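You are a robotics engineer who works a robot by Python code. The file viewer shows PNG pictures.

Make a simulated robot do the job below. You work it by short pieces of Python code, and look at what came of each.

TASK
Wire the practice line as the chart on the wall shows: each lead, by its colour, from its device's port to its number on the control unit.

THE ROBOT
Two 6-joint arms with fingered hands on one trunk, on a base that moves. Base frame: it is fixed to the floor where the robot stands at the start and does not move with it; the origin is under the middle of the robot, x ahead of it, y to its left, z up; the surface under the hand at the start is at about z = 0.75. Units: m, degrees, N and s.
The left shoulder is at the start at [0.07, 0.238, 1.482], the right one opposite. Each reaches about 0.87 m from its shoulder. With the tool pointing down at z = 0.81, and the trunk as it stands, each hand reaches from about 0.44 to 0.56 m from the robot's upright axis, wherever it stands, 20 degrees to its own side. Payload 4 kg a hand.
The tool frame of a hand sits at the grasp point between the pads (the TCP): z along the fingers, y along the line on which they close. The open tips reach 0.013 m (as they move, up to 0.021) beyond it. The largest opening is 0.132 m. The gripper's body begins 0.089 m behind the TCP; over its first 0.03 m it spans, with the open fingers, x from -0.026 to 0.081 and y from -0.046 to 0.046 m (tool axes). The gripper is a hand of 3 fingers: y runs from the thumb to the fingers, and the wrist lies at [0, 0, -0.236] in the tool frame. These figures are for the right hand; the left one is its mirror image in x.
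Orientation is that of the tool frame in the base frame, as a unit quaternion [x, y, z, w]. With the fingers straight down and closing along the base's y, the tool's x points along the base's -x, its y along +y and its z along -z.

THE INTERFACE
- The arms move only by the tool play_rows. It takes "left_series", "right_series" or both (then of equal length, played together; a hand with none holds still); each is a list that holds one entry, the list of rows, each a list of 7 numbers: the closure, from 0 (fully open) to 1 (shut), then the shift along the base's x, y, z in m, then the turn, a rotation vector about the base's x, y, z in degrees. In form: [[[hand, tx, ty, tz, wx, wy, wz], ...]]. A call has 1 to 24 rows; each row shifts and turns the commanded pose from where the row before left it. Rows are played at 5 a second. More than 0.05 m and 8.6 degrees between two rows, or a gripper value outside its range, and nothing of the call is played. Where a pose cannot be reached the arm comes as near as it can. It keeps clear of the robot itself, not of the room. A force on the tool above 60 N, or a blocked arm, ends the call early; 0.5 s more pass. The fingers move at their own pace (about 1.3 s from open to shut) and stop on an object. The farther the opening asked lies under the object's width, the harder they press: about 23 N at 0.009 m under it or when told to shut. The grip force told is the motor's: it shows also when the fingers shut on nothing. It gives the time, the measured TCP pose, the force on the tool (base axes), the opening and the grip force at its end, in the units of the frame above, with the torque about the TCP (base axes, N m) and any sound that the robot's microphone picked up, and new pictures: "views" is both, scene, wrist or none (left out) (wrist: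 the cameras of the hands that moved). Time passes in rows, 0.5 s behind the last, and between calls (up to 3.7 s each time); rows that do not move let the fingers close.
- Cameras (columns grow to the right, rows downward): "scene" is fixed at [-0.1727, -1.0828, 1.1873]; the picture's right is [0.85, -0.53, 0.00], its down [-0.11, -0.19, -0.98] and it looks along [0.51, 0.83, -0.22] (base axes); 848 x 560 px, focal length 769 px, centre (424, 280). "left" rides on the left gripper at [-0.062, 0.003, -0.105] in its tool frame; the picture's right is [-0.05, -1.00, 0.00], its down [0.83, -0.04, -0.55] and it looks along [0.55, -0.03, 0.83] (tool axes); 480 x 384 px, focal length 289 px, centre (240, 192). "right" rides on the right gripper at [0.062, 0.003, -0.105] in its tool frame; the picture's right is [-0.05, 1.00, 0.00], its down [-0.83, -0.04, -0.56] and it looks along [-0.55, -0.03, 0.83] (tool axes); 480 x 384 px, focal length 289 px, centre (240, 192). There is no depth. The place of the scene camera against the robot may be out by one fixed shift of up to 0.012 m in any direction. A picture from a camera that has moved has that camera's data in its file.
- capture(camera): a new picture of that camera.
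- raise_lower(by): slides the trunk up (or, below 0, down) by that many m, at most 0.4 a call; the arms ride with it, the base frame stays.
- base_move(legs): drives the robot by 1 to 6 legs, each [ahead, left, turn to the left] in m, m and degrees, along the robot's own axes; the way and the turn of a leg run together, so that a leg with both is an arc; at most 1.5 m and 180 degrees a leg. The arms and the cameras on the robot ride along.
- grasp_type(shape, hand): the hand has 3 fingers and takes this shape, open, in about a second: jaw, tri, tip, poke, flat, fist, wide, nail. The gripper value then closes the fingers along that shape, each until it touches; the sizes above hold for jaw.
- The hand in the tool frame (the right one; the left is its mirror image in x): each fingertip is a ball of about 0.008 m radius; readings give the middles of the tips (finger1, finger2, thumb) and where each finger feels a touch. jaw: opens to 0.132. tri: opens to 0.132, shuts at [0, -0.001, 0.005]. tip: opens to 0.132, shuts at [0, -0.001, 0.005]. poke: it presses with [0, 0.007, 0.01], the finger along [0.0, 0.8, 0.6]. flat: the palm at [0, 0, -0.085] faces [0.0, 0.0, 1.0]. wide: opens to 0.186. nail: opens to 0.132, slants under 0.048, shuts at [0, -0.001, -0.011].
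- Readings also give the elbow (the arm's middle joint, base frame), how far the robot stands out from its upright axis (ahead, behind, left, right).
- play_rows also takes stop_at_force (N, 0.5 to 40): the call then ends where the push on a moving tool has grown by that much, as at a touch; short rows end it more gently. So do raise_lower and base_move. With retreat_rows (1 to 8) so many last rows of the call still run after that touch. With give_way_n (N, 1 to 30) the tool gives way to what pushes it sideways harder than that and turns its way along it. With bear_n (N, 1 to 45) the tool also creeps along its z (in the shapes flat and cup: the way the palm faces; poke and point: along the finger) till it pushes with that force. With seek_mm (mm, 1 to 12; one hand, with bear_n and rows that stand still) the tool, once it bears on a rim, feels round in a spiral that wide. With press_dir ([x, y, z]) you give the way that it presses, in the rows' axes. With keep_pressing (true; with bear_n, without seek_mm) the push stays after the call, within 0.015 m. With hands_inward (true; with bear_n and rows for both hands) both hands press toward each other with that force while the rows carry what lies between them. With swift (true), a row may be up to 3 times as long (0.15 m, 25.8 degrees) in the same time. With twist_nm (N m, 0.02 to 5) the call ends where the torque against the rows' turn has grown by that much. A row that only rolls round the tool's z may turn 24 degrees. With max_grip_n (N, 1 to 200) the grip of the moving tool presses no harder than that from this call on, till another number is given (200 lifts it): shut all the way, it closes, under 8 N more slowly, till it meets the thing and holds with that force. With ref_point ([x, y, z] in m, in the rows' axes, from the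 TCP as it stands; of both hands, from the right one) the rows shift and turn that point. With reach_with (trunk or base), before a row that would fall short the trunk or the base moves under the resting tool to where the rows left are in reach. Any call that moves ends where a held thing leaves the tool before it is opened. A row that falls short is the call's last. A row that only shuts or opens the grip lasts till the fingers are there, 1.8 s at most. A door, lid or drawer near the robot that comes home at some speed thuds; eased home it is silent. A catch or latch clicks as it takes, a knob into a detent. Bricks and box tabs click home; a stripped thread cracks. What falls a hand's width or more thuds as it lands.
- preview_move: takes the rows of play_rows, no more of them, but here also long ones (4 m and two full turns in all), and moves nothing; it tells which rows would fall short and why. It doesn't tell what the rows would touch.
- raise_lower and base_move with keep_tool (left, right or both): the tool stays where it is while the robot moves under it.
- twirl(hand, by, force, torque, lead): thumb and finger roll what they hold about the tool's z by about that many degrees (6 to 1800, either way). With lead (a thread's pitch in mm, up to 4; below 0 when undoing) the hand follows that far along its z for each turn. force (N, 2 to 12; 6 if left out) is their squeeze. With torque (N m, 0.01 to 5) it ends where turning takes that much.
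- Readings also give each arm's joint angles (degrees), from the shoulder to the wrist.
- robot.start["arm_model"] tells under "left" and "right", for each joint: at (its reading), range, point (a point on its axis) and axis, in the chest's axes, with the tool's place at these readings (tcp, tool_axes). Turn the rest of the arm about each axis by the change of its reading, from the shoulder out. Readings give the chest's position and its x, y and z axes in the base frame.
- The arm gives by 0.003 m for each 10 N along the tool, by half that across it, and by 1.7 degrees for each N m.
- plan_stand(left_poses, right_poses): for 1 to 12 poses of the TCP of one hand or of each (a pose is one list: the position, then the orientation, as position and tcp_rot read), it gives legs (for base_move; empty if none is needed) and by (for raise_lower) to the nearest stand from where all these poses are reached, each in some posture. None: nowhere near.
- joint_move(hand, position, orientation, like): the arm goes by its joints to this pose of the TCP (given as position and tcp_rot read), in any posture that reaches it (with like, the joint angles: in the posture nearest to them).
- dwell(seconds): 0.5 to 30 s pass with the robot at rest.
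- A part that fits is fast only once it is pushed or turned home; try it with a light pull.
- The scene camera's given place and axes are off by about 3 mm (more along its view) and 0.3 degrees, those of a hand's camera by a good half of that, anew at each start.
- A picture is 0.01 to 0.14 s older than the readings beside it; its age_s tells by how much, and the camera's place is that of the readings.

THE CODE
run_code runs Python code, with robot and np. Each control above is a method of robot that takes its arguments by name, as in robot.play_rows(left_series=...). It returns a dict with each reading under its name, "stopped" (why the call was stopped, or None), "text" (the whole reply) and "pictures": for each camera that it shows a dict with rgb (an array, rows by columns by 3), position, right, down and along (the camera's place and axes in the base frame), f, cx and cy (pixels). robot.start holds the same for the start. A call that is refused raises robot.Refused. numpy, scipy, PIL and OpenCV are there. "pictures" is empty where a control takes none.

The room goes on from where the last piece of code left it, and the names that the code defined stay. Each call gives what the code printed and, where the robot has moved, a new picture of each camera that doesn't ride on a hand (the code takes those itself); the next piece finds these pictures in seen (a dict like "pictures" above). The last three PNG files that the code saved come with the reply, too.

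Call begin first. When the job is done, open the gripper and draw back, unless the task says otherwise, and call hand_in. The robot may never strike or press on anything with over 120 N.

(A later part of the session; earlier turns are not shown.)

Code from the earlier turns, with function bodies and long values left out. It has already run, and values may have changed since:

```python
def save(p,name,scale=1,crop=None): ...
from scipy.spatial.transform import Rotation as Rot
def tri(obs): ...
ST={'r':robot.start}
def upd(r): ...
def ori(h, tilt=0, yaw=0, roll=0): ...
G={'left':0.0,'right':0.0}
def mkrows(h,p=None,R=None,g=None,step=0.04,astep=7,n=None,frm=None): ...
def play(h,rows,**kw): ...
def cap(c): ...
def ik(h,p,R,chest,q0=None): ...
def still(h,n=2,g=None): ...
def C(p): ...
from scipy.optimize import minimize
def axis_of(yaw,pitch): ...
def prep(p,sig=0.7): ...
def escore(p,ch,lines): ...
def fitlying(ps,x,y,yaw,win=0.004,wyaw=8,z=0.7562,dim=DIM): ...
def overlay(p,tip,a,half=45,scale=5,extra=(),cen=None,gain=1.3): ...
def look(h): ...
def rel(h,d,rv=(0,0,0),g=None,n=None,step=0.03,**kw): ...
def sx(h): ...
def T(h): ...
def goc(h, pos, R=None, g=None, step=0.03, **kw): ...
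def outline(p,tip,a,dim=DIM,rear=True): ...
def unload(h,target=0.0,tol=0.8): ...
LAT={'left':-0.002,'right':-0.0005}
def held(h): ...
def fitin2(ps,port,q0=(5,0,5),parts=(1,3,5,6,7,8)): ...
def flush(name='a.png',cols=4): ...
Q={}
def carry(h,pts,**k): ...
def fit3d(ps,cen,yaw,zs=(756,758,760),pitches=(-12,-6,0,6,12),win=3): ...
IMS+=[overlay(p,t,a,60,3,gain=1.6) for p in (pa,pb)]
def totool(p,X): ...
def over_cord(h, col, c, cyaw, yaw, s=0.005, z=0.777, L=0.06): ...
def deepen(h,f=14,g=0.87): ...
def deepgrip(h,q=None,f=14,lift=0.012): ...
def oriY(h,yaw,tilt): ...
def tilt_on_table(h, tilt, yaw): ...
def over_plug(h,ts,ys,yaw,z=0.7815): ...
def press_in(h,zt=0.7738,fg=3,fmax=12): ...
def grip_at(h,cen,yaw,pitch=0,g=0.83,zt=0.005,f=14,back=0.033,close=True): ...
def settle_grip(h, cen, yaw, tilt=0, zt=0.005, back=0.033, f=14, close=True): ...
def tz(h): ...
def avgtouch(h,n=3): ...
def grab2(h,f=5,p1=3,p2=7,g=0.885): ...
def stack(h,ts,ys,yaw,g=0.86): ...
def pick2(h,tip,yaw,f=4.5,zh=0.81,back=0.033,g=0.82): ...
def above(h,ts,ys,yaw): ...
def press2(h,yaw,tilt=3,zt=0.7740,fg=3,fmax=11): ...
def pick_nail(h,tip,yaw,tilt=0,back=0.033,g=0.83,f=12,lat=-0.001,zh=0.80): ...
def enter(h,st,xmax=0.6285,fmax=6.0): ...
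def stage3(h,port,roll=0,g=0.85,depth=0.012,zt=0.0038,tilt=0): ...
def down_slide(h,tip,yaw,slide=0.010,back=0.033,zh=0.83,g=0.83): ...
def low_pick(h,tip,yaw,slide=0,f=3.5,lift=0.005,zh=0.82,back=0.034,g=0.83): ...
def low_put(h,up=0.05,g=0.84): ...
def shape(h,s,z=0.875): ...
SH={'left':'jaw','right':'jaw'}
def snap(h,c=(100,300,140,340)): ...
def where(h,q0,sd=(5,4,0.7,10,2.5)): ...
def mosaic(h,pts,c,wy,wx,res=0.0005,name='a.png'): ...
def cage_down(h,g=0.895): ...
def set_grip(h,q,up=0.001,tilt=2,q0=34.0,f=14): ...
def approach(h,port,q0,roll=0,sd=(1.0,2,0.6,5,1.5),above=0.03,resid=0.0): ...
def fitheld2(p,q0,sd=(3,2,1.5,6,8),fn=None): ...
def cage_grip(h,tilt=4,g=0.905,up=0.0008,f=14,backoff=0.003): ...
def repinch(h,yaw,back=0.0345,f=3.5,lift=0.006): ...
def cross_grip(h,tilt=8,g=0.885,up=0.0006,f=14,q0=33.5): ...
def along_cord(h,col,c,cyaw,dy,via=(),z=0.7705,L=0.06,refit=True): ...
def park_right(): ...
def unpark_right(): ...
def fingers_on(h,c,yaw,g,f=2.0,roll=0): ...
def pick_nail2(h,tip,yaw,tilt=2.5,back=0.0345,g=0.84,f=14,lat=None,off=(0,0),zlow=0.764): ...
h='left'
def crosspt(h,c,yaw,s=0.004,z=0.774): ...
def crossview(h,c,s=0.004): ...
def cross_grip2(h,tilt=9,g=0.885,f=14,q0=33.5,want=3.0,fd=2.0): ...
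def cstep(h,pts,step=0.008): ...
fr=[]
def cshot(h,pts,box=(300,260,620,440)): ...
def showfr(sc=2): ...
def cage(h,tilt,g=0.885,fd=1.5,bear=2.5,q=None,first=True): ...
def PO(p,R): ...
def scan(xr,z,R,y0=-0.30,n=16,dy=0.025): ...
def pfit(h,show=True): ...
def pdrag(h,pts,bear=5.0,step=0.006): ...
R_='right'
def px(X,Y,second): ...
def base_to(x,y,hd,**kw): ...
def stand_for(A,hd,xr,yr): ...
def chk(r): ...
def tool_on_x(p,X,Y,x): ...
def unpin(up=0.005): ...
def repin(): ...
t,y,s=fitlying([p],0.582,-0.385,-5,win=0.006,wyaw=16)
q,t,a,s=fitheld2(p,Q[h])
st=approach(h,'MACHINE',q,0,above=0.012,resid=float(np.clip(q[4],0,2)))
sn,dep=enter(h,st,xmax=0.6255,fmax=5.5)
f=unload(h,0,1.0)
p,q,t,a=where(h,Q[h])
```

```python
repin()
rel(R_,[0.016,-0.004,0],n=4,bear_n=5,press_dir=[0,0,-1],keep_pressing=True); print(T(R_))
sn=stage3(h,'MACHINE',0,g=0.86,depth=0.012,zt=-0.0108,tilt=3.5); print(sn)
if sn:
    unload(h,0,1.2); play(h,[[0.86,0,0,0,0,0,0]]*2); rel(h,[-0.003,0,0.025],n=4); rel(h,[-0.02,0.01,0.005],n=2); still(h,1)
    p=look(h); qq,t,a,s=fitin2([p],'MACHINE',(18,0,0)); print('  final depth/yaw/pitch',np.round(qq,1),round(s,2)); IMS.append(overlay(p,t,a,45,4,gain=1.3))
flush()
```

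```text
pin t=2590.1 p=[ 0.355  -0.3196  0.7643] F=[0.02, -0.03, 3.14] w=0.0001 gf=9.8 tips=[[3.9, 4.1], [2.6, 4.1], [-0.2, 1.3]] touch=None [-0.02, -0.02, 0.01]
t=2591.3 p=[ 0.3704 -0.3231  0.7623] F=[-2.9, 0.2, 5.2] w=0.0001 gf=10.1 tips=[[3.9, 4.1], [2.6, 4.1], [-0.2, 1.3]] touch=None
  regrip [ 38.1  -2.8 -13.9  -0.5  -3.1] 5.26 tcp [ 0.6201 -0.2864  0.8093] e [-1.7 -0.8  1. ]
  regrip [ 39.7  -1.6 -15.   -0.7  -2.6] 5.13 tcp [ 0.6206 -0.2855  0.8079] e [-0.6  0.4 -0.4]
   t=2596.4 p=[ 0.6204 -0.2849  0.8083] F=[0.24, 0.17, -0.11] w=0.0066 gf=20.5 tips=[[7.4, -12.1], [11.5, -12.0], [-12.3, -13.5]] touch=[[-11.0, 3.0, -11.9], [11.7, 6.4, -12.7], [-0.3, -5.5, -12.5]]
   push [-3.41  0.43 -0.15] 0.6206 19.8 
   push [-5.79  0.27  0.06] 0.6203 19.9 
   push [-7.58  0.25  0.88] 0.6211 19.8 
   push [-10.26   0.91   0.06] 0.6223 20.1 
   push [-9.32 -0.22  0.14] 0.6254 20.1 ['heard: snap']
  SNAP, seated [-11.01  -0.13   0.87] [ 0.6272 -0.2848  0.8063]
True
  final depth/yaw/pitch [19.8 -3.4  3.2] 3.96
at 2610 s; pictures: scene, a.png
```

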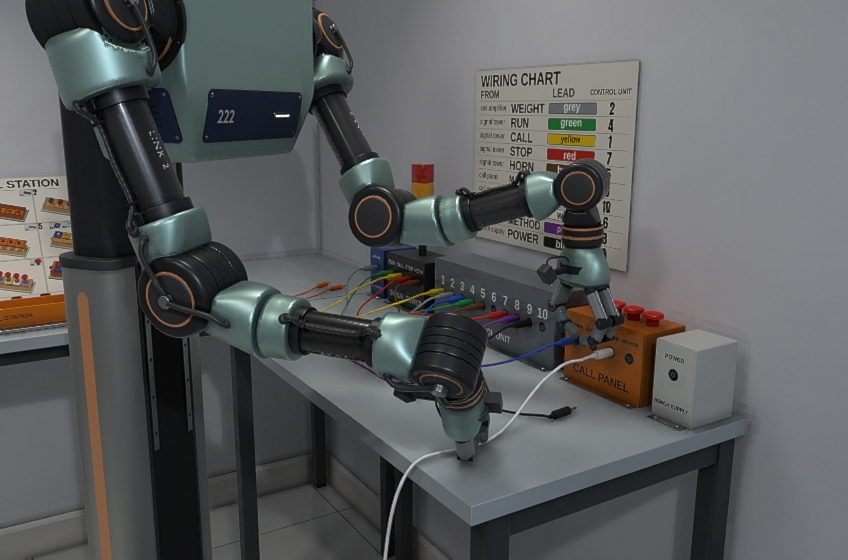

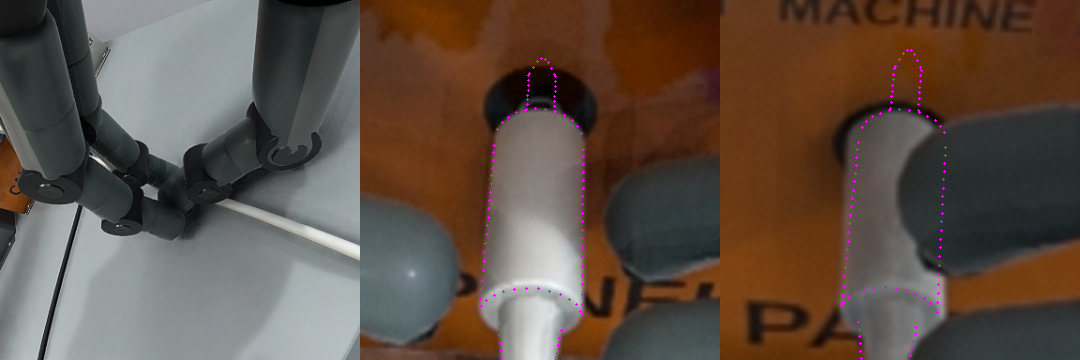

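```python
play(R_,[[1.0,0,0,0,0,0,0]]*3,bear_n=1,press_dir=[0,0,-1]); rel(R_,[0,0,0.03],n=4); rel(R_,[-0.03,-0.03,0.04],g=0.8,n=3)
goc(R_,[0.24,-0.44,0.87],ori(R_,0,-50,20),step=0.03); goc(R_,[0.16,-0.49,0.885],ori(R_,0,-53,0),step=0.03)
goc(h,[0.597,-0.22,0.86],ori(h,0,-5),step=0.02); goc(h,[0.575,-0.10,0.885],ori(h,0,-30),step=0.025)
r=upd(robot.raise_lower(by=0.033)); print(r['chest position'],r['left_position'],r['right_position'])
base_to(0.02,-0.05,-35); base_to(-0.17,-0.33,0)
upd(robot.grasp_type(shape='jaw',hand=h)); G[h]=0; SH[h]='jaw'
print(ST['r']['left_position'],ST['r']['right_position'],ST['r']['chest position'])
```

```text
[0.1241, 0.0605, 1.3101] [0.5964, -0.214, 0.8951] [0.2235, -0.4509, 0.9038]
base [0.0238, -0.0484, -35.4] None
base [-0.1746, -0.3329, -0.6] None
[0.3342, -0.1269, 0.8939] [0.2927, -0.5667, 0.905] [-0.1717, -0.3328, 1.31]
at 2625 s; pictures: scene
```

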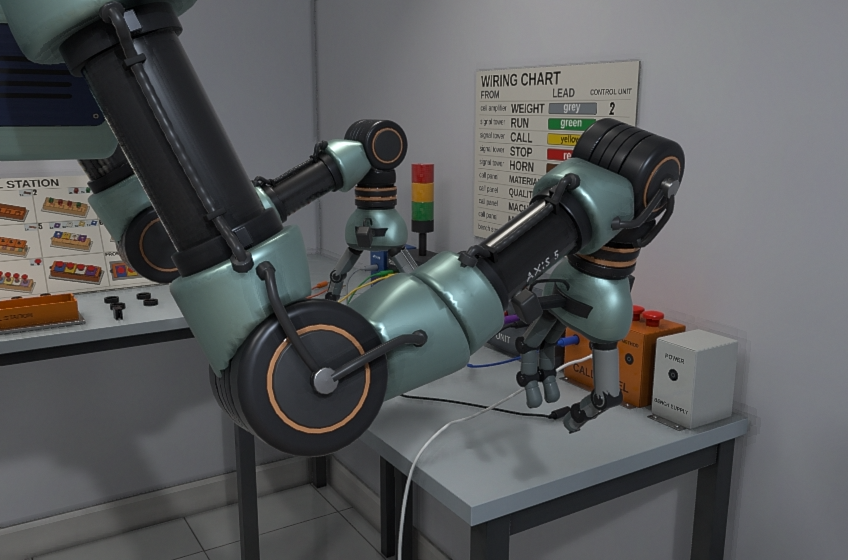

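```python
goc(R_,[0.26,-0.66,0.90],ori(R_,0,20,0),g=0.8,step=0.03); goc(R_,[0.245,-0.66,0.86],ori(R_,15,75,0),g=0.3,step=0.03)
goc(h,[0.25,-0.09,0.87],ori(h,0,-20),g=0.2,step=0.03); goc(h,[0.21,-0.08,0.80],ori(h,0,-72),step=0.03)
upd(robot.dwell(seconds=2)); pl=look(h); pr=look(R_); print(pl['tcp'],pr['tcp'],ST['r']['left_joint angles'],ST['r']['chest position'])
save(np.hstack([np.clip(pl['rgb'][::-1,::-1]*1.5,0,255).astype(np.uint8),pr['rgb'][::-1,::-1]]),'a.png',2)
```

```text
[ 0.2106 -0.0798  0.8002] [ 0.2437 -0.6585  0.8625] [-5.5, 5.1, 0.0, 109.8, 5.2, -104.6, -159.4] [-0.1726, -0.3325, 1.3094]
at 2640 s; pictures: scene, a.png
```

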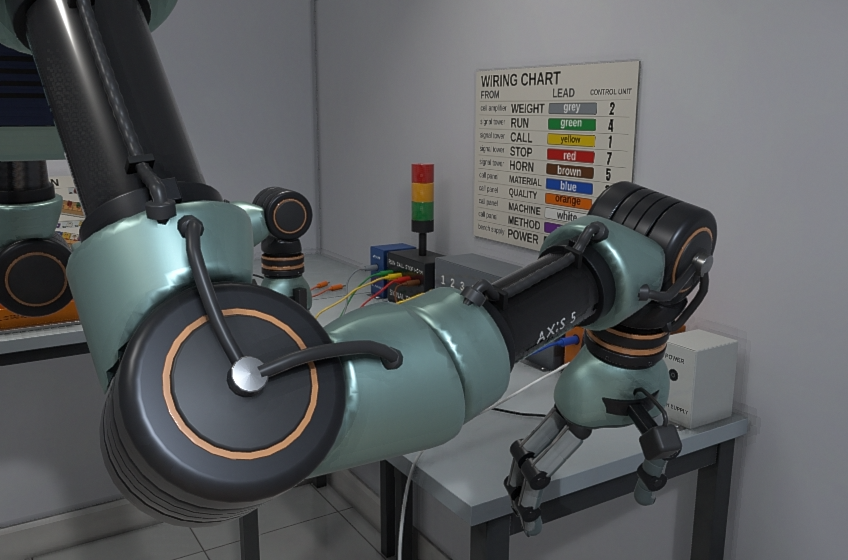

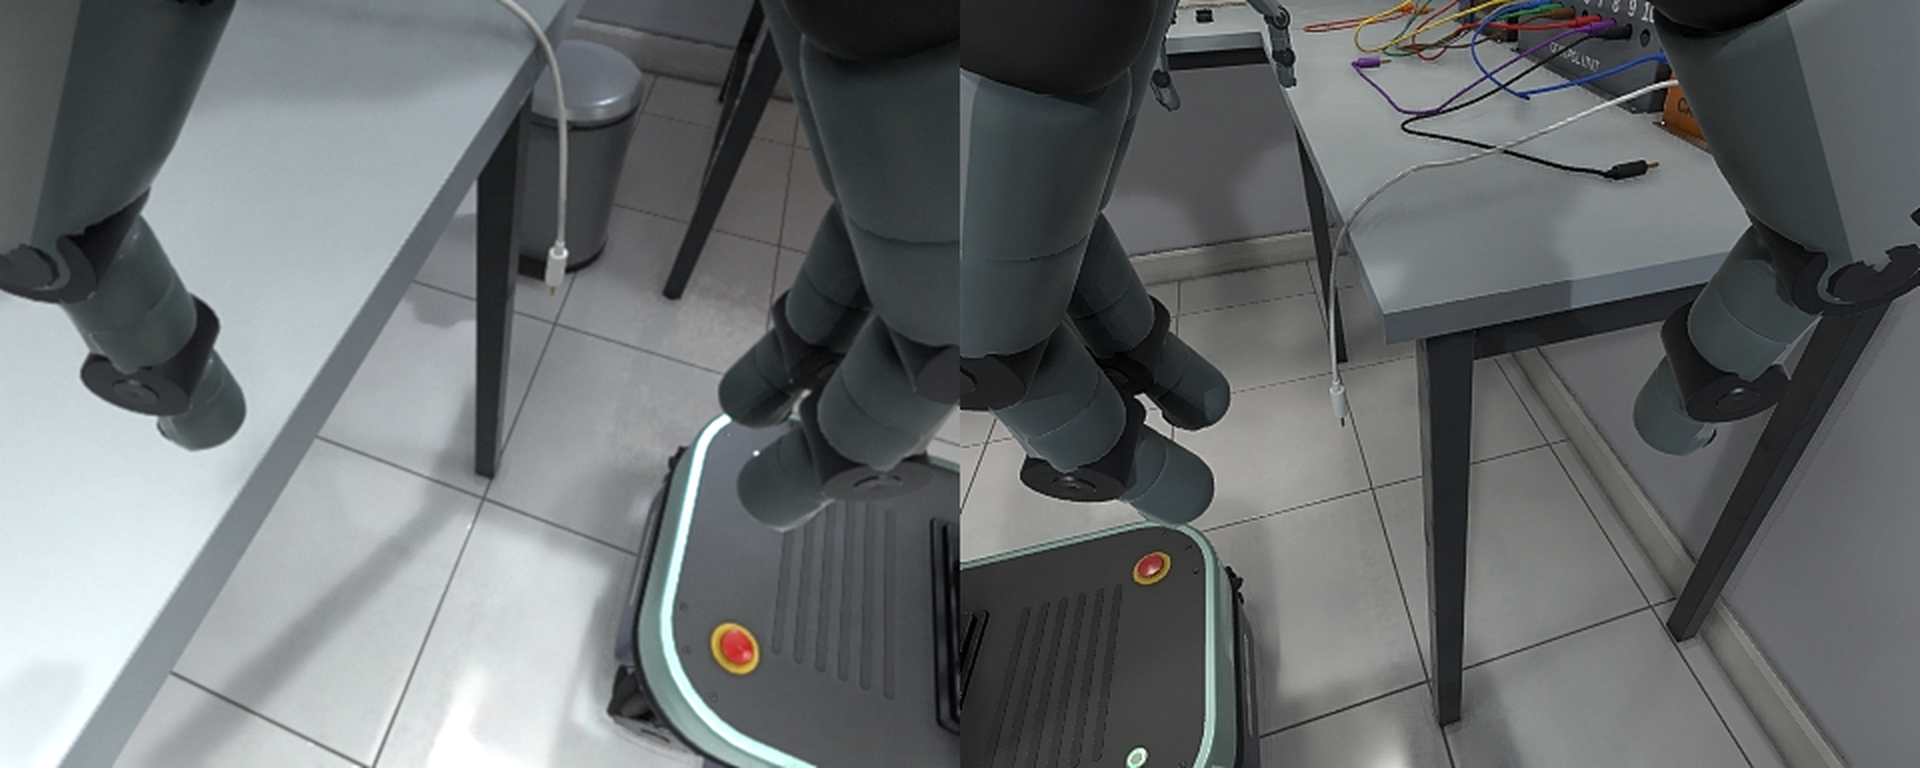

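```python
def uv(X,Y,sec=0): return 479.5-(X-960*sec)/2, 383.5-Y/2
Bc=tri([(C(pl),*uv(556,267)),(C(pr),*uv(1340,401,1))]); Bt=tri([(C(pl),*uv(552,296)),(C(pr),*uv(1342,428,1))]); Bn=tri([(C(pl),*uv(561,241)),(C(pr),*uv(1337,378,1))])
print(Bc,Bt,Bn); ab=Bt[0]-Bn[0]; print(np.linalg.norm(ab),ab/np.linalg.norm(ab))
def R_side(h,a,az):
    # forward (pin) along a, fingers horizontal toward azimuth az
    a=np.array(a,float)/np.linalg.norm(a); z=axis_of(az,0); z-=a*(z@a); z/=np.linalg.norm(z); x=a*sx(h); return Rot.from_matrix(np.c_[x,np.cross(z,x),z])
ch=np.array(ST['r']['chest position'])
for az in (-90,-65,-45):
  for dz in (-0.25,-0.32):
    for q0 in ([30,0,0,40,90,-90,0],[30,0,0,40,-90,90,0],[30,0,0,40,90,-90,-150],[30,0,0,40,-90,90,150]):
        q,e,el=ik(h,Bc[0],R_side(h,[0,0,-1],az),ch+[0,0,dz],q0); print(az,dz,np.round(q),round(e,1),np.round(el,2))
```

```text
(array([ 0.2482, -0.3394,  0.5862]), [array([-0.7, -0.2]), array([-0.6,  0.2])]) (array([ 0.2467, -0.3405,  0.5526]), [array([-1.2, -0.4]), array([-1. ,  0.4])]) (array([ 0.2483, -0.3386,  0.6134]), [array([-0.3, -0.1]), array([-0.2,  0.1])])
0.06083068739635829 [-0.0255 -0.0305 -0.9992]
-90 -0.25 [ 10.  -1.   0.  55.  89. -90. -26.] 0.0 [-0.02 -0.1   0.75]
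-90 -0.25 [ 10.  -1.   0.  55. -91.  90. 154.] 0.0 [-0.02 -0.1   0.75]
-90 -0.25 [ 10.  -1.   0.  55.  89. -90. -26.] 0.0 [-0.02 -0.1   0.75]
-90 -0.25 [ 10.  -1.   0.  55. -91.  90. 154.] 0.0 [-0.02 -0.1   0.75]
-90 -0.32 [  4.  -1.   0.  76.  89. -90. -10.] 0.0 [-0.06 -0.1   0.67]
-90 -0.32 [  4.  -1.   0.  76. -91.  90. 170.] 0.0 [-0.06 -0.1   0.67]
-90 -0.32 [  4.  -1.   0.  76.  89. -90. -10.] 0.0 [-0.06 -0.1   0.67]
-90 -0.32 [  4.  -1.   0.  76. -91.  90. 170.] 0.0 [-0.06 -0.1   0.67]
-65 -0.25 [ -9.  -4.   0.  76.  97. -66. -26.] 0.0 [-0.13 -0.12  0.74]
-65 -0.25 [ -9.  -4.   0.  76. -83.  66. 154.] 0.0 [-0.13 -0.12  0.74]
-65 -0.25 [ -9.  -4.   0.  76.  97. -66. -26.] 0.0 [-0.13 -0.12  0.74]
-65 -0.25 [ -9.  -4.   0.  76. -83.  66. 154.] 0.0 [-0.13 -0.12  0.74]
-65 -0.32 [-14.  -5.   0.  94.  90. -66. -12.] 0.0 [-0.16 -0.12  0.67]
-65 -0.32 [-14.  -5.   0.  94. -90.  66. 168.] 0.0 [-0.16 -0.12  0.67]
-65 -0.32 [-14.  -5.   0.  94.  90. -66. -12.] 0.0 [-0.16 -0.12  0.67]
-65 -0.32 [-14.  -5.   0.  94. -90.  66. 168.] 0.0 [-0.16 -0.12  0.67]
-45 -0.25 [-20. -11.   0.  83. 103. -50. -36.] 0.0 [-0.19 -0.16  0.75]
-45 -0.25 [-20. -11.   0.  83. -77.  50. 144.] 0.0 [-0.19 -0.16  0.75]
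-45 -0.25 [-20. -11.   0.  83. 103. -50. -36.] 0.0 [-0.19 -0.16  0.75]
-45 -0.25 [-20. -11.   0.  83. -77.  50. 144.] 0.0 [-0.19 -0.16  0.75]
-45 -0.32 [-26. -15.   0. 101.  89. -50. -21.] 0.0 [-0.22 -0.18  0.7 ]
-45 -0.32 [-26. -15.   0. 101. -91.  50. 159.] 0.0 [-0.22 -0.18  0.7 ]
-45 -0.32 [-26. -15.   0. 101.  89. -50. -21.] 0.0 [-0.22 -0.18  0.7 ]
-45 -0.32 [-26. -15.   0. 101. -91.  50. 159.] 0.0 [-0.22 -0.18  0.7 ]
at 2640 s; pictures: none, as the robot has not moved
```

```python
def gop(h,p,R,**kw):
    t=robot.preview_move(**{h+'_series':[mkrows(h,np.array(p),R,step=0.1,astep=15)]})['text']
    if 'every row is in reach' not in t: raise RuntimeError(t)
    r=goc(h,p,R,**kw); print('  at',r[h+'_position'],r[h+'_joint angles'],r['stopped']); return r
gop(h,[0.18,-0.02,0.80],ori(h,0,10),g=0.75)
gop(h,[0.17,-0.01,0.79],ori(h,0,100))
Rs=R_side(h,[0,0,-1],-80); print(np.round((Rs*ori(h,-90,100).inv()).as_rotvec(degrees=True),2))
gop(h,[0.17,-0.14,0.78],ori(h,-45,100))
gop(h,[0.175,-0.23,0.84],Rs)
```

```text
at [0.1799, -0.0186, 0.8029] [-12.2, 20.8, 0.0, 113.8, 20.3, -100.1, -70.9] None
  at [0.1694, -0.0085, 0.7888] [-14.7, 23.4, 0.0, 113.0, 22.3, -96.5, 19.6] None
[-0.  0.  0.]
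  at [0.1703, -0.1389, 0.7817] [-19.0, 25.2, 0.0, 100.9, 69.5, -72.6, 4.4] None
  at [0.1733, -0.2295, 0.8391] [-12.9, 14.0, 0.0, 76.8, 108.7, -83.5, -26.1] None
at 2655 s; pictures: scene
```

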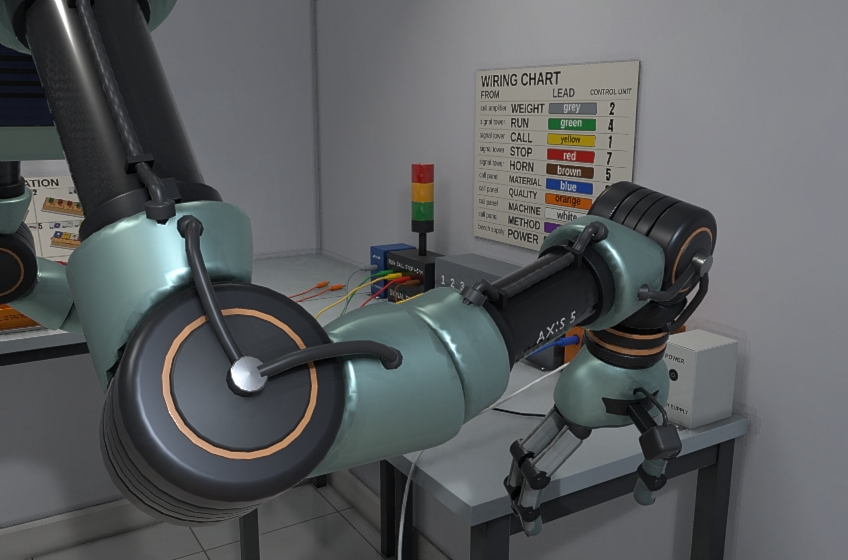

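```python
print(ST['r']['right_elbow'],ST['r']['left_elbow'])
r=upd(robot.raise_lower(by=-0.25)); print(r['stopped'],r['chest position'],r['left_position'],r['right_position'])
zt=Rs.apply([0,0,1]); Bw=Bc[0].copy()
gop(h,Bw-zt*0.055,Rs,step=0.015); still(h,2)
pl=look(h); pr=look(R_); IMS.append(overlay(pl,Bw+[0,0,-0.033],np.array([0,0,-1.]),130,2.4,gain=1.6)); IMS.append(overlay(pr,Bw+[0,0,-0.033],np.array([0,0,-1.]),40,9,gain=1.3))
flush('b.png'); save(np.hstack([np.clip(pl['rgb'][::-1,::-1]*1.5,0,255).astype(np.uint8),pr['rgb'][::-1,::-1]]),'a.png',2)
```

```text
[-0.0845, -0.7495, 1.0446] [-0.1435, -0.0175, 1.0008]
None [-0.1736, -0.3329, 1.0615] [0.1713, -0.2284, 0.5878] [0.2445, -0.6583, 0.6125]
  at [0.2374, -0.2859, 0.5866] [-1.0, 5.8, 0.0, 67.1, 99.2, -82.7, -24.1] None
at 2666 s; pictures: scene, b.png, a.png
```

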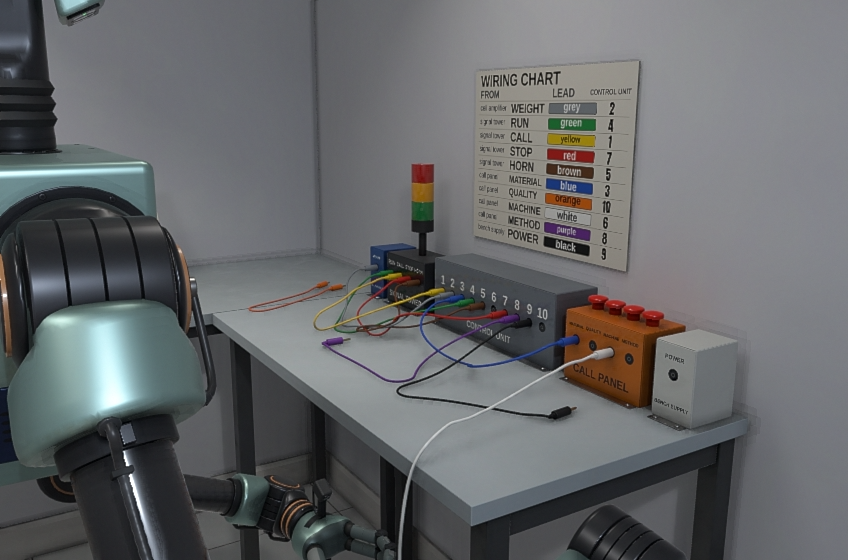

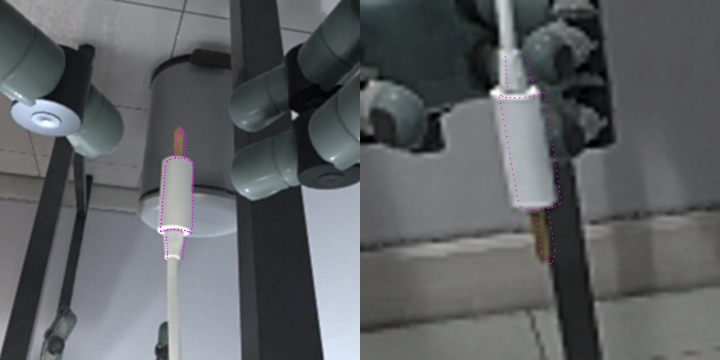

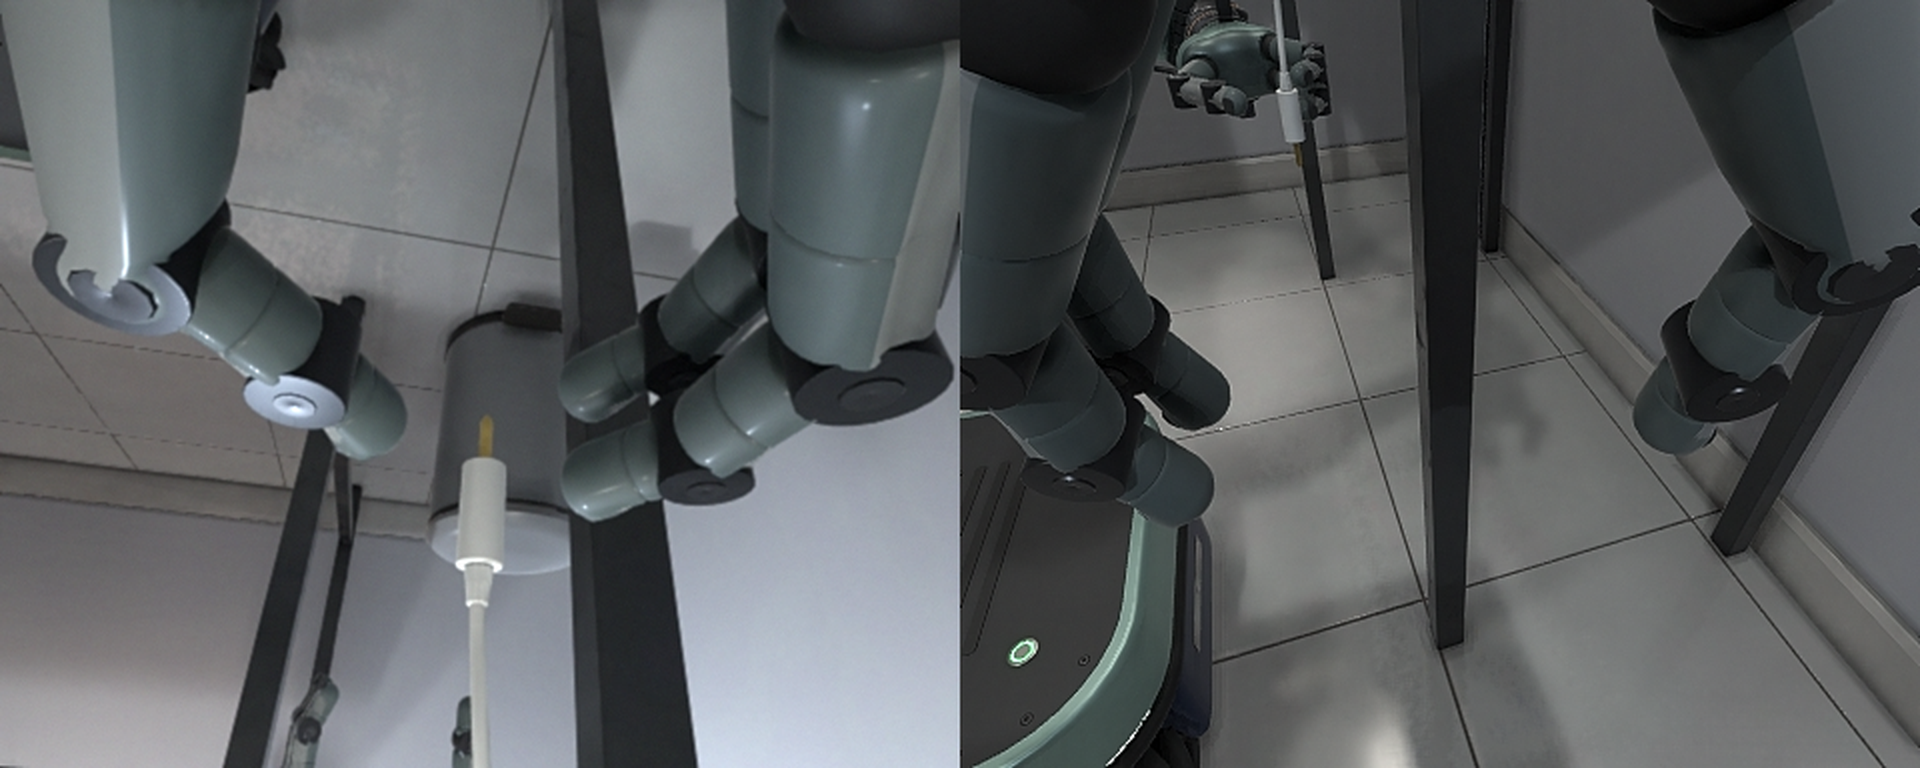

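```python
def fithang(ps,c0):
    pcs=[C(p) for p in ps]; chs=[prep(p) for p in pcs]; ch2=[prep(p,1.3) for p in pcs]
    def geo(q):
        a=np.array([np.radians(q[3]),np.radians(q[4]),-1]); a/=np.linalg.norm(a); return q[:3]/1000+a*0.033,a
    def f(q,cs): t,a=geo(q); return -np.mean([escore(pc,c,outline(pc,t,a)) for pc,c in zip(pcs,cs)])
    q=np.r_[np.array(c0)*1000,0,0]
    for cs,sc in ((ch2,1.5),(chs,1.0),(chs,0.6)):
        s=minimize(f,q,args=(cs,),method='Nelder-Mead',options=dict(initial_simplex=np.vstack([q,q+np.diag([1,1,1,2,2])*sc]),xatol=0.03,fatol=1e-3,maxfev=1200)); q=s.x
    return q,*geo(q),-s.fun
V=[]
for off in ([0,0,0.02],[0,0,-0.03],[-0.02,0,0],[0.02,0,0]):
    goc(h,Bw-zt*0.035+off,Rs,step=0.015); still(h,2); V.append(look(h))
x,t,a,s=fithang(V,Bw); print(np.round(x,1),s)
for v in V: IMS.append(overlay(v,t,a,75,2.4,gain=1.4))
Bw=x[:3]/1000; Rs=R_side(h,a,-80); zt=Rs.apply([0,0,1])
goc(h,Bw-zt*0.03,Rs,g=0.8,step=0.01)
goc(h,Bw-Rs.apply([0.001,LAT[h],0.0047]),Rs,step=0.005); still(h,2)
p=look(h); e=p['R'].inv().apply(Bw-p['tcp']); q,t,a,s=fitheld2(p,[33+e[0]*1000,e[1]*1000,e[2]*1000,0,0]); print(np.round(e*1000,1),np.round(q,1),s); IMS.append(overlay(p,t,a,75,2.4,gain=1.4))
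flush()
```

```text
[ 245.5 -336.7  586.4    0.3   -1.4] 4.039004325866699
[ 1.4 -2.5  4.2] [34.7 -1.1  4.8 -0.6 -0.1] 4.343772394712799
at 2684 s; pictures: scene, a.png
```

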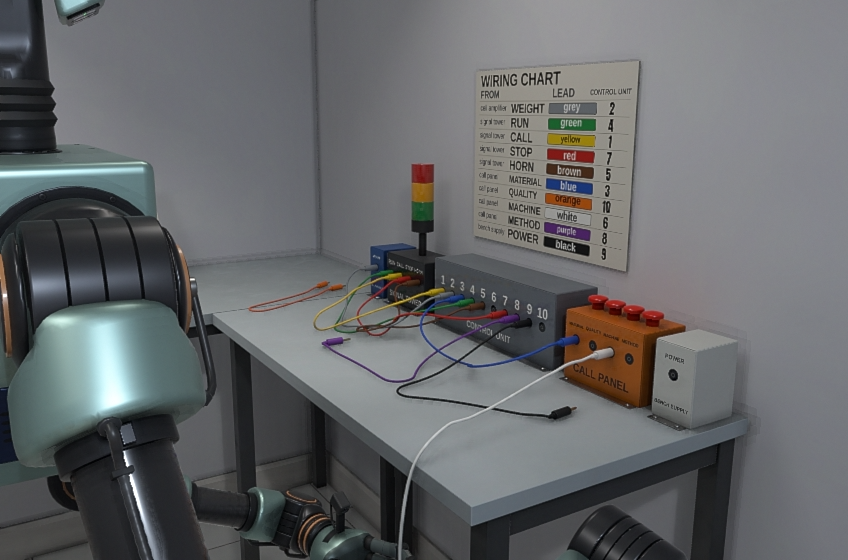

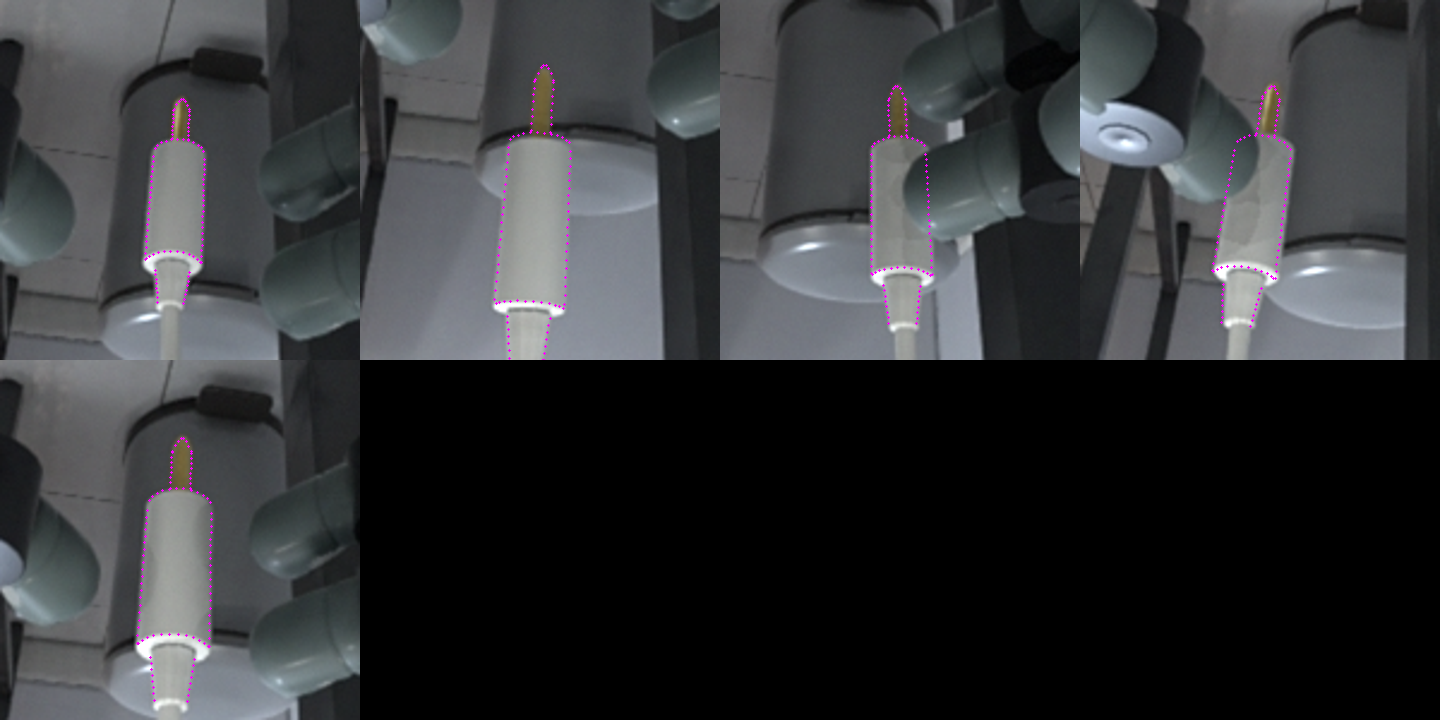

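```python
rel(h,p['R'].apply([0.0005,0.0003,0]),p['R'].apply([0,2.0,0]),n=2,ref_point=list(map(float,p['R'].apply([0,0,0.005])))); still(h,1)
play(h,[[0.87,0,0,0,0,0,0]]*2); play(h,[[1,0,0,0,0,0,0]]*5,max_grip_n=7); play(h,[[1,0,0,0,0,0,0]]*2,max_grip_n=12); print(T(h),avgtouch(h,4))
p=look(h); q,t,a,s=fitheld2(p,[34,-1.5,4.6,0,-2]); Q[h]=q; print(np.round(q,1),s); IMS.append(overlay(p,t,a,75,2.4,gain=1.4)); flush()
```

```text
t=2692.9 p=[ 0.2478 -0.3336  0.5898] F=[-0.04, -0.32, 0.26] w=0.0097 gf=12.5 tips=[[11.0, 4.8], [10.7, 4.6], [-12.7, 3.2]] touch=[[-10.8, 5.5, 5.7], [12.6, 4.7, 4.3], [0.0, -7.2, 5.1]] (array([4.7, 5. , 4.9]), np.float64(9.7))
[33.4 -2.4  4.4  0.7  3.8] 4.275368824637154
at 2694 s; pictures: scene, a.png
```

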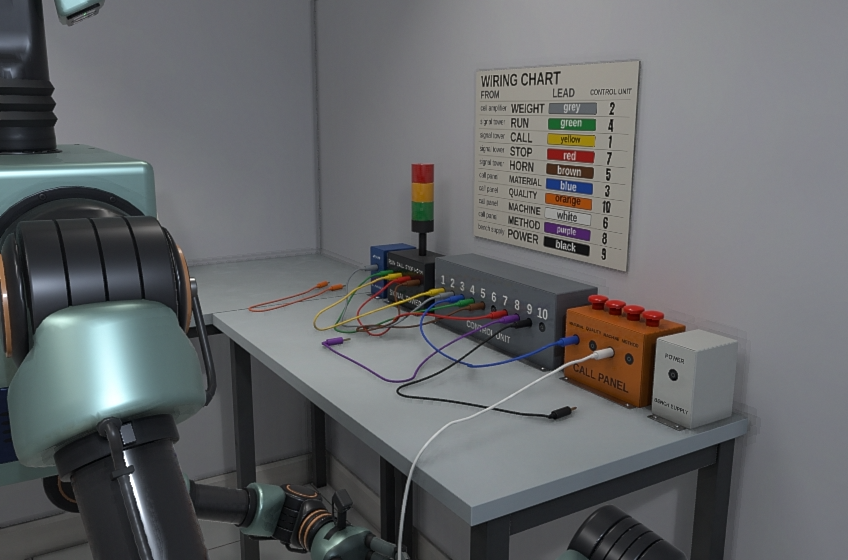

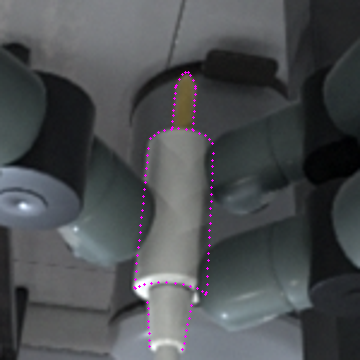

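```python
play(h,[[0.82,0,0,0,0,0,0]]*3); p=look(h); rel(h,p['R'].apply([0,0,0.0008]),n=1); still(h,4)
p=look(h); q,t,a,s=fitheld2(p,[34,-1.5,4.0,0,-2]); print('open',np.round(q,1),s,p['R'].inv().apply(Bw-p['tcp'])); IMS.append(overlay(p,t,a,75,2.4,gain=1.4))
play(h,[[0.87,0,0,0,0,0,0]]*2); play(h,[[1,0,0,0,0,0,0]]*5,max_grip_n=7); play(h,[[1,0,0,0,0,0,0]]*2,max_grip_n=12); print(T(h),avgtouch(h,4))
p=look(h); q,t,a,s=fitheld2(p,[q[0],-2,4.0,0,-2]); Q[h]=q; print(np.round(q,1),s); IMS.append(overlay(p,t,a,75,2.4,gain=1.4))
upd(robot.dwell(seconds=8)); print(avgtouch(h,4)); p=look(h); q,t,a,s=fitheld2(p,q); print(np.round(q,1),s); IMS.append(overlay(p,t,a,75,2.4,gain=1.4)); flush()
```

```text
open [35.7 -2.   3.8 -1.1  0.8] 4.51595617804563 [ 0.0033 -0.0027  0.0032]
t=2700.6 p=[ 0.2461 -0.3357  0.5914] F=[0.06, 0.23, 0.3] w=0.0102 gf=12.4 tips=[[12.6, 5.8], [11.0, 5.4], [-12.5, 2.8]] touch=[[-11.1, 5.6, 5.5], [10.7, 4.6, 5.0], [0.3, -6.1, 2.7]] (array([5. , 5.1, 3.3]), np.float64(10.1))
[36.7 -2.3  4.6 -0.5  1.4] 4.437326745686989
(array([4.8, 5.6, 2.8]), np.float64(8.8))
[36.6 -1.9  4.8 -0.5  1.2] 4.402998439005748
at 2711 s; pictures: scene, a.png
```

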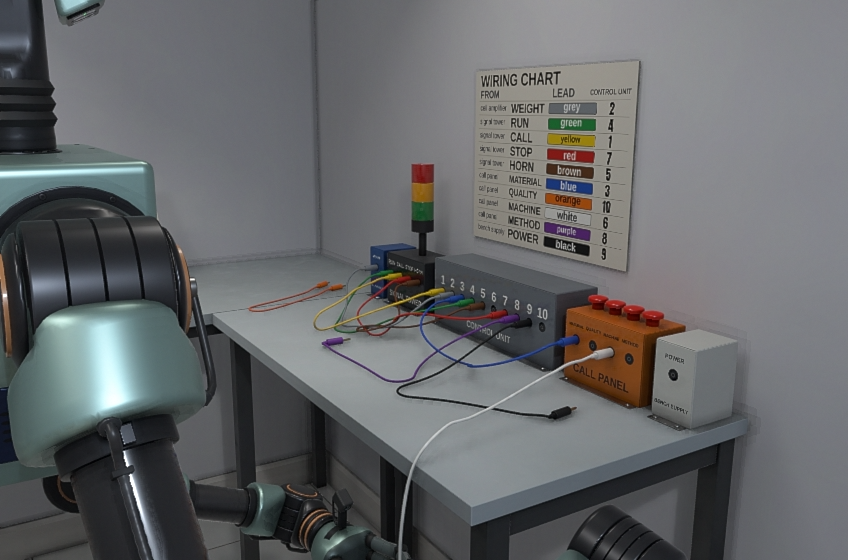

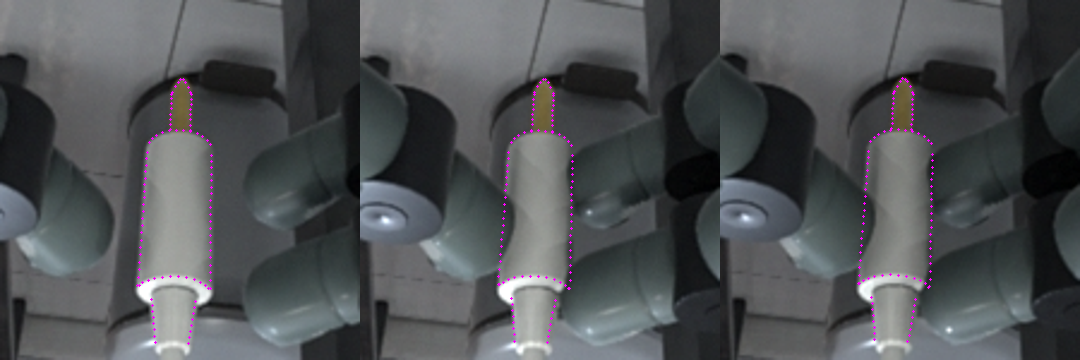

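```python
play(h,[[0.82,0,0,0,0,0,0]]*3); p=look(h); rel(h,p['R'].apply([0.0022,0,0.0]),n=1); still(h,4)
for i in range(3):
    p=look(h); e=p['R'].inv().apply(Bw-p['tcp']); q,t,a,s=fitheld2(p,[33.5,-2,3.8,0,0]); print('open',np.round(q,1),round(s,2),np.round(e*1000,1))
    if abs(q[0]-33.3)<0.9: break
    rel(h,p['R'].apply([(q[0]-33.3)/1000*0.8,0,0]),n=1); still(h,3)
play(h,[[0.87,0,0,0,0,0,0]]*2); play(h,[[1,0,0,0,0,0,0]]*5,max_grip_n=7); play(h,[[1,0,0,0,0,0,0]]*2,max_grip_n=12); print(T(h),avgtouch(h,4))
p=look(h); q,t,a,s=fitheld2(p,[q[0],-2,4.3,0,0]); Q[h]=q; print(np.round(q,1),s); IMS.append(overlay(p,t,a,75,2.4,gain=1.4)); flush()
```

```text
open [33.  -1.8  4.2 -1.1  0.8] 4.31 [-1.  -0.7  2.9]
t=2717.6 p=[ 0.2461 -0.3344  0.5863] F=[-0.14, -0.15, -0.1] w=0.0075 gf=12.3 tips=[[11.8, 5.4], [12.8, 5.7], [-12.1, 4.5]] touch=[[-11.5, 7.1, 4.8], [11.1, 5.9, 6.6], [-0.2, -6.0, 3.8]] (array([5.2, 5.8, 4.1]), np.float64(7.4))
[33.6 -1.6  4.9 -1.6  0.9] 4.250984930799187
at 2719 s; pictures: scene, a.png
```

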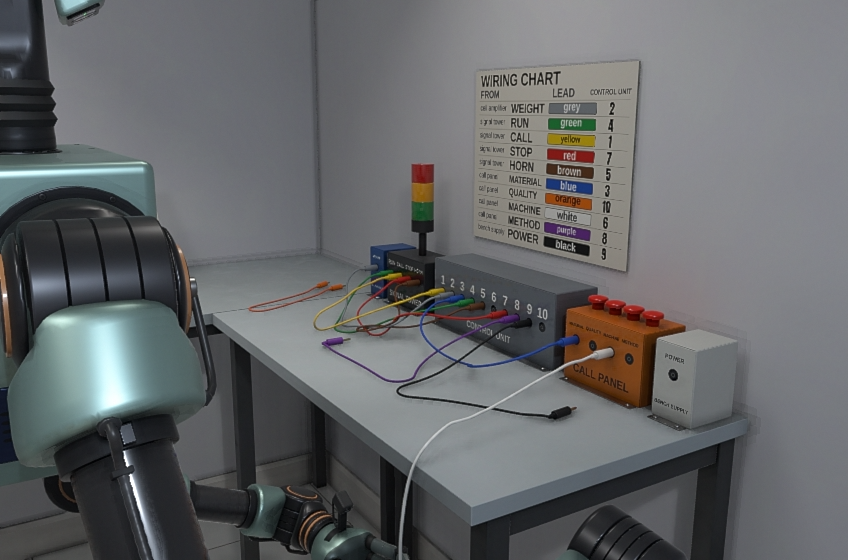

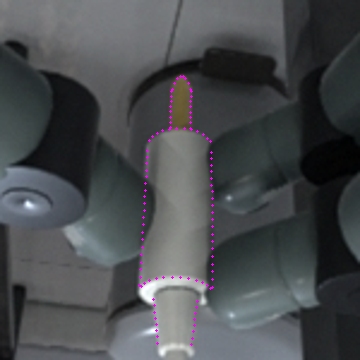

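```python
def st_(r=None):
    print('     ',tz(h),ST['r'][h+'_gripper_width'],np.round(ST['r'][h+'_ft_force'],1),ST['r'][h+'_position'])
    fr.append(cap('scene')['rgb'][300:560,270:670])
    if not held(h): raise RuntimeError('plug lost')
fr.clear()
try:
    gop(h,[0.208,-0.29,0.595],ori(h,-72,100),step=0.01); st_()
    upd(robot.raise_lower(by=0.11)); st_()
    gop(h,[0.205,-0.22,0.695],ori(h,-40,100),step=0.012); st_()
    upd(robot.raise_lower(by=0.14)); st_()
    gop(h,[0.27,-0.12,0.83],ori(h,0,90),step=0.012); st_()
finally:
    showfr(1.3)
p=look(h); q,t,a,s=fitheld2(p,Q[h]); print(np.round(q,1),s); IMS.append(overlay(p,t,a,110,2.4,gain=1.4)); flush()
```

```text
at [0.2101, -0.29, 0.5965] [-11.8, 5.5, 0.0, 94.0, 78.5, -77.3, -4.1] None
      [5.7, 5.7, 4.3] 0.0074 [0.3 0.3 1.4] [0.2101, -0.29, 0.5965]
      [4.7, 6.1, 4.1] 0.0074 [-0.7  0.5  0.7] [0.2108, -0.2882, 0.7066]
  at [0.2038, -0.2207, 0.6978] [-12.3, 7.4, 0.0, 112.7, 46.2, -88.8, 17.0] None
      [5.0, 6.2, 4.4] 0.0074 [-0.1 -0.6 -0.3] [0.2038, -0.2207, 0.6978]
      [5.2, 4.2, 3.1] 0.0075 [-0.5  0.4 -0.7] [0.203, -0.2202, 0.8377]
  at [0.2688, -0.1205, 0.8296] [5.7, -4.2, 0.0, 103.2, -4.6, -108.6, -0.3] None
      [4.9, 5.2, 3.4] 0.0075 [-0.1 -0.4  0.2] [0.2688, -0.1205, 0.8296]
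[34.  -1.9  5.6 -1.7  0.5] 3.9576822129390994
at 2729 s; pictures: scene, s.png, a.png
```

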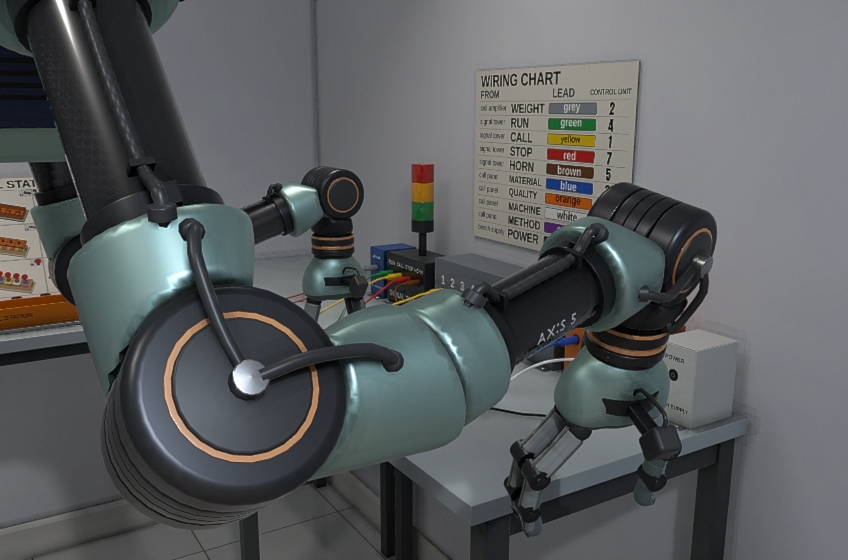

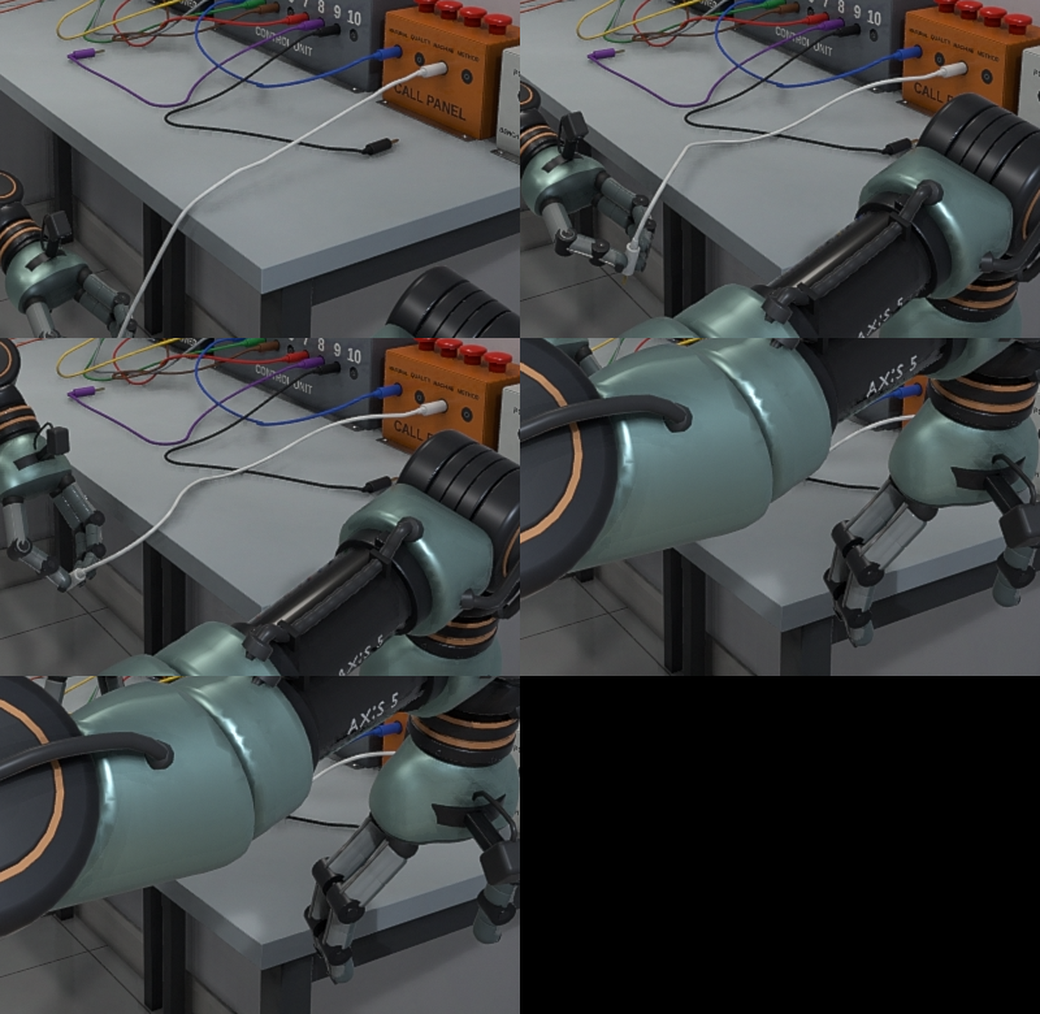

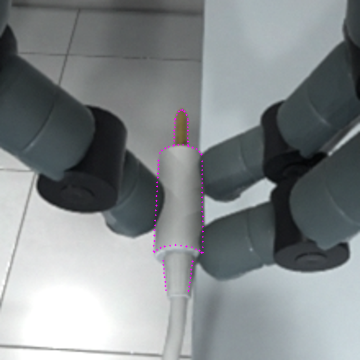

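```python
cstep(h,[(0.26,-0.07,0.835,70)],step=0.012)
base_to(0.0,-0.30,0); print(tz(h),ST['r']['left_position'],ST['r']['chest position'])
if not held(h): raise RuntimeError('plug lost')
cstep(h,[(0.47,-0.01,0.85,35),(0.53,0.008,0.857,0)],step=0.012)
still(h,1); p=look(h); q,t,a,s=fitheld2(p,Q[h]); print(np.round(q,1),s,tz(h)); IMS.append(overlay(p,t,a,75,2.4,gain=1.4))
st=approach(h,'6',q,0,above=0.032,resid=float(np.clip(q[4],0,1.5)))
print(T(h)); snap(h,(0,384,48,432)); flush()
```

```text
[ 0.26  -0.07   0.835 70.   ] [5.1, 5.0, 4.0] 0.0075 [ 0.7 -0.1  1. ]
base [0.0018, -0.3021, -0.2] None
[5.0, 5.2, 3.8] [0.4348, -0.0345, 0.8356] [0.0047, -0.3012, 1.3085]
   [ 0.47 -0.01  0.85 35.  ] [4.5, 5.2, 4.3] 0.0075 [0.6 0.7 0. ]
   [0.53  0.008 0.857 0.   ] [4.6, 4.8, 4.2] 0.0075 [-0.2  0.1 -0.1]
[33.2 -1.6  5.  -2.5  3.4] 3.9377323735026852 [5.6, 5.5, 4.0]
  align [33.3 -1.6  5.1 -2.5  2.4] d [ 9.6 -0.6 -0. ] ax [-0.2  0.6] 3.73 0.94
  align [33.3 -1.6  5.  -2.8  2.9] d [ 3.1 -0.1  1.3] ax [0.2 1.2] 3.72 0.92
  align [33.3 -1.5  5.  -2.7  3. ] d [ 4.4  0.3 -1.4] ax [0.1 0.7] 3.79 0.89
  align [33.2 -1.7  4.9 -2.4  2.7] d [1.2 0.3 2. ] ax [-0.2  0.4] 3.74 0.86
t=2743.6 p=[0.6118 0.0097 0.826 ] F=[0.7, 0.4, 0.0] w=0.0075 gf=12.1 tips=[[11.8, 5.4], [11.1, 5.2], [-11.8, 3.2]] touch=[[-12.3, 5.7, 5.1], [11.5, 4.4, 4.8], [-0.1, -5.6, 4.1]]
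at 2744 s; pictures: scene, a.png
```

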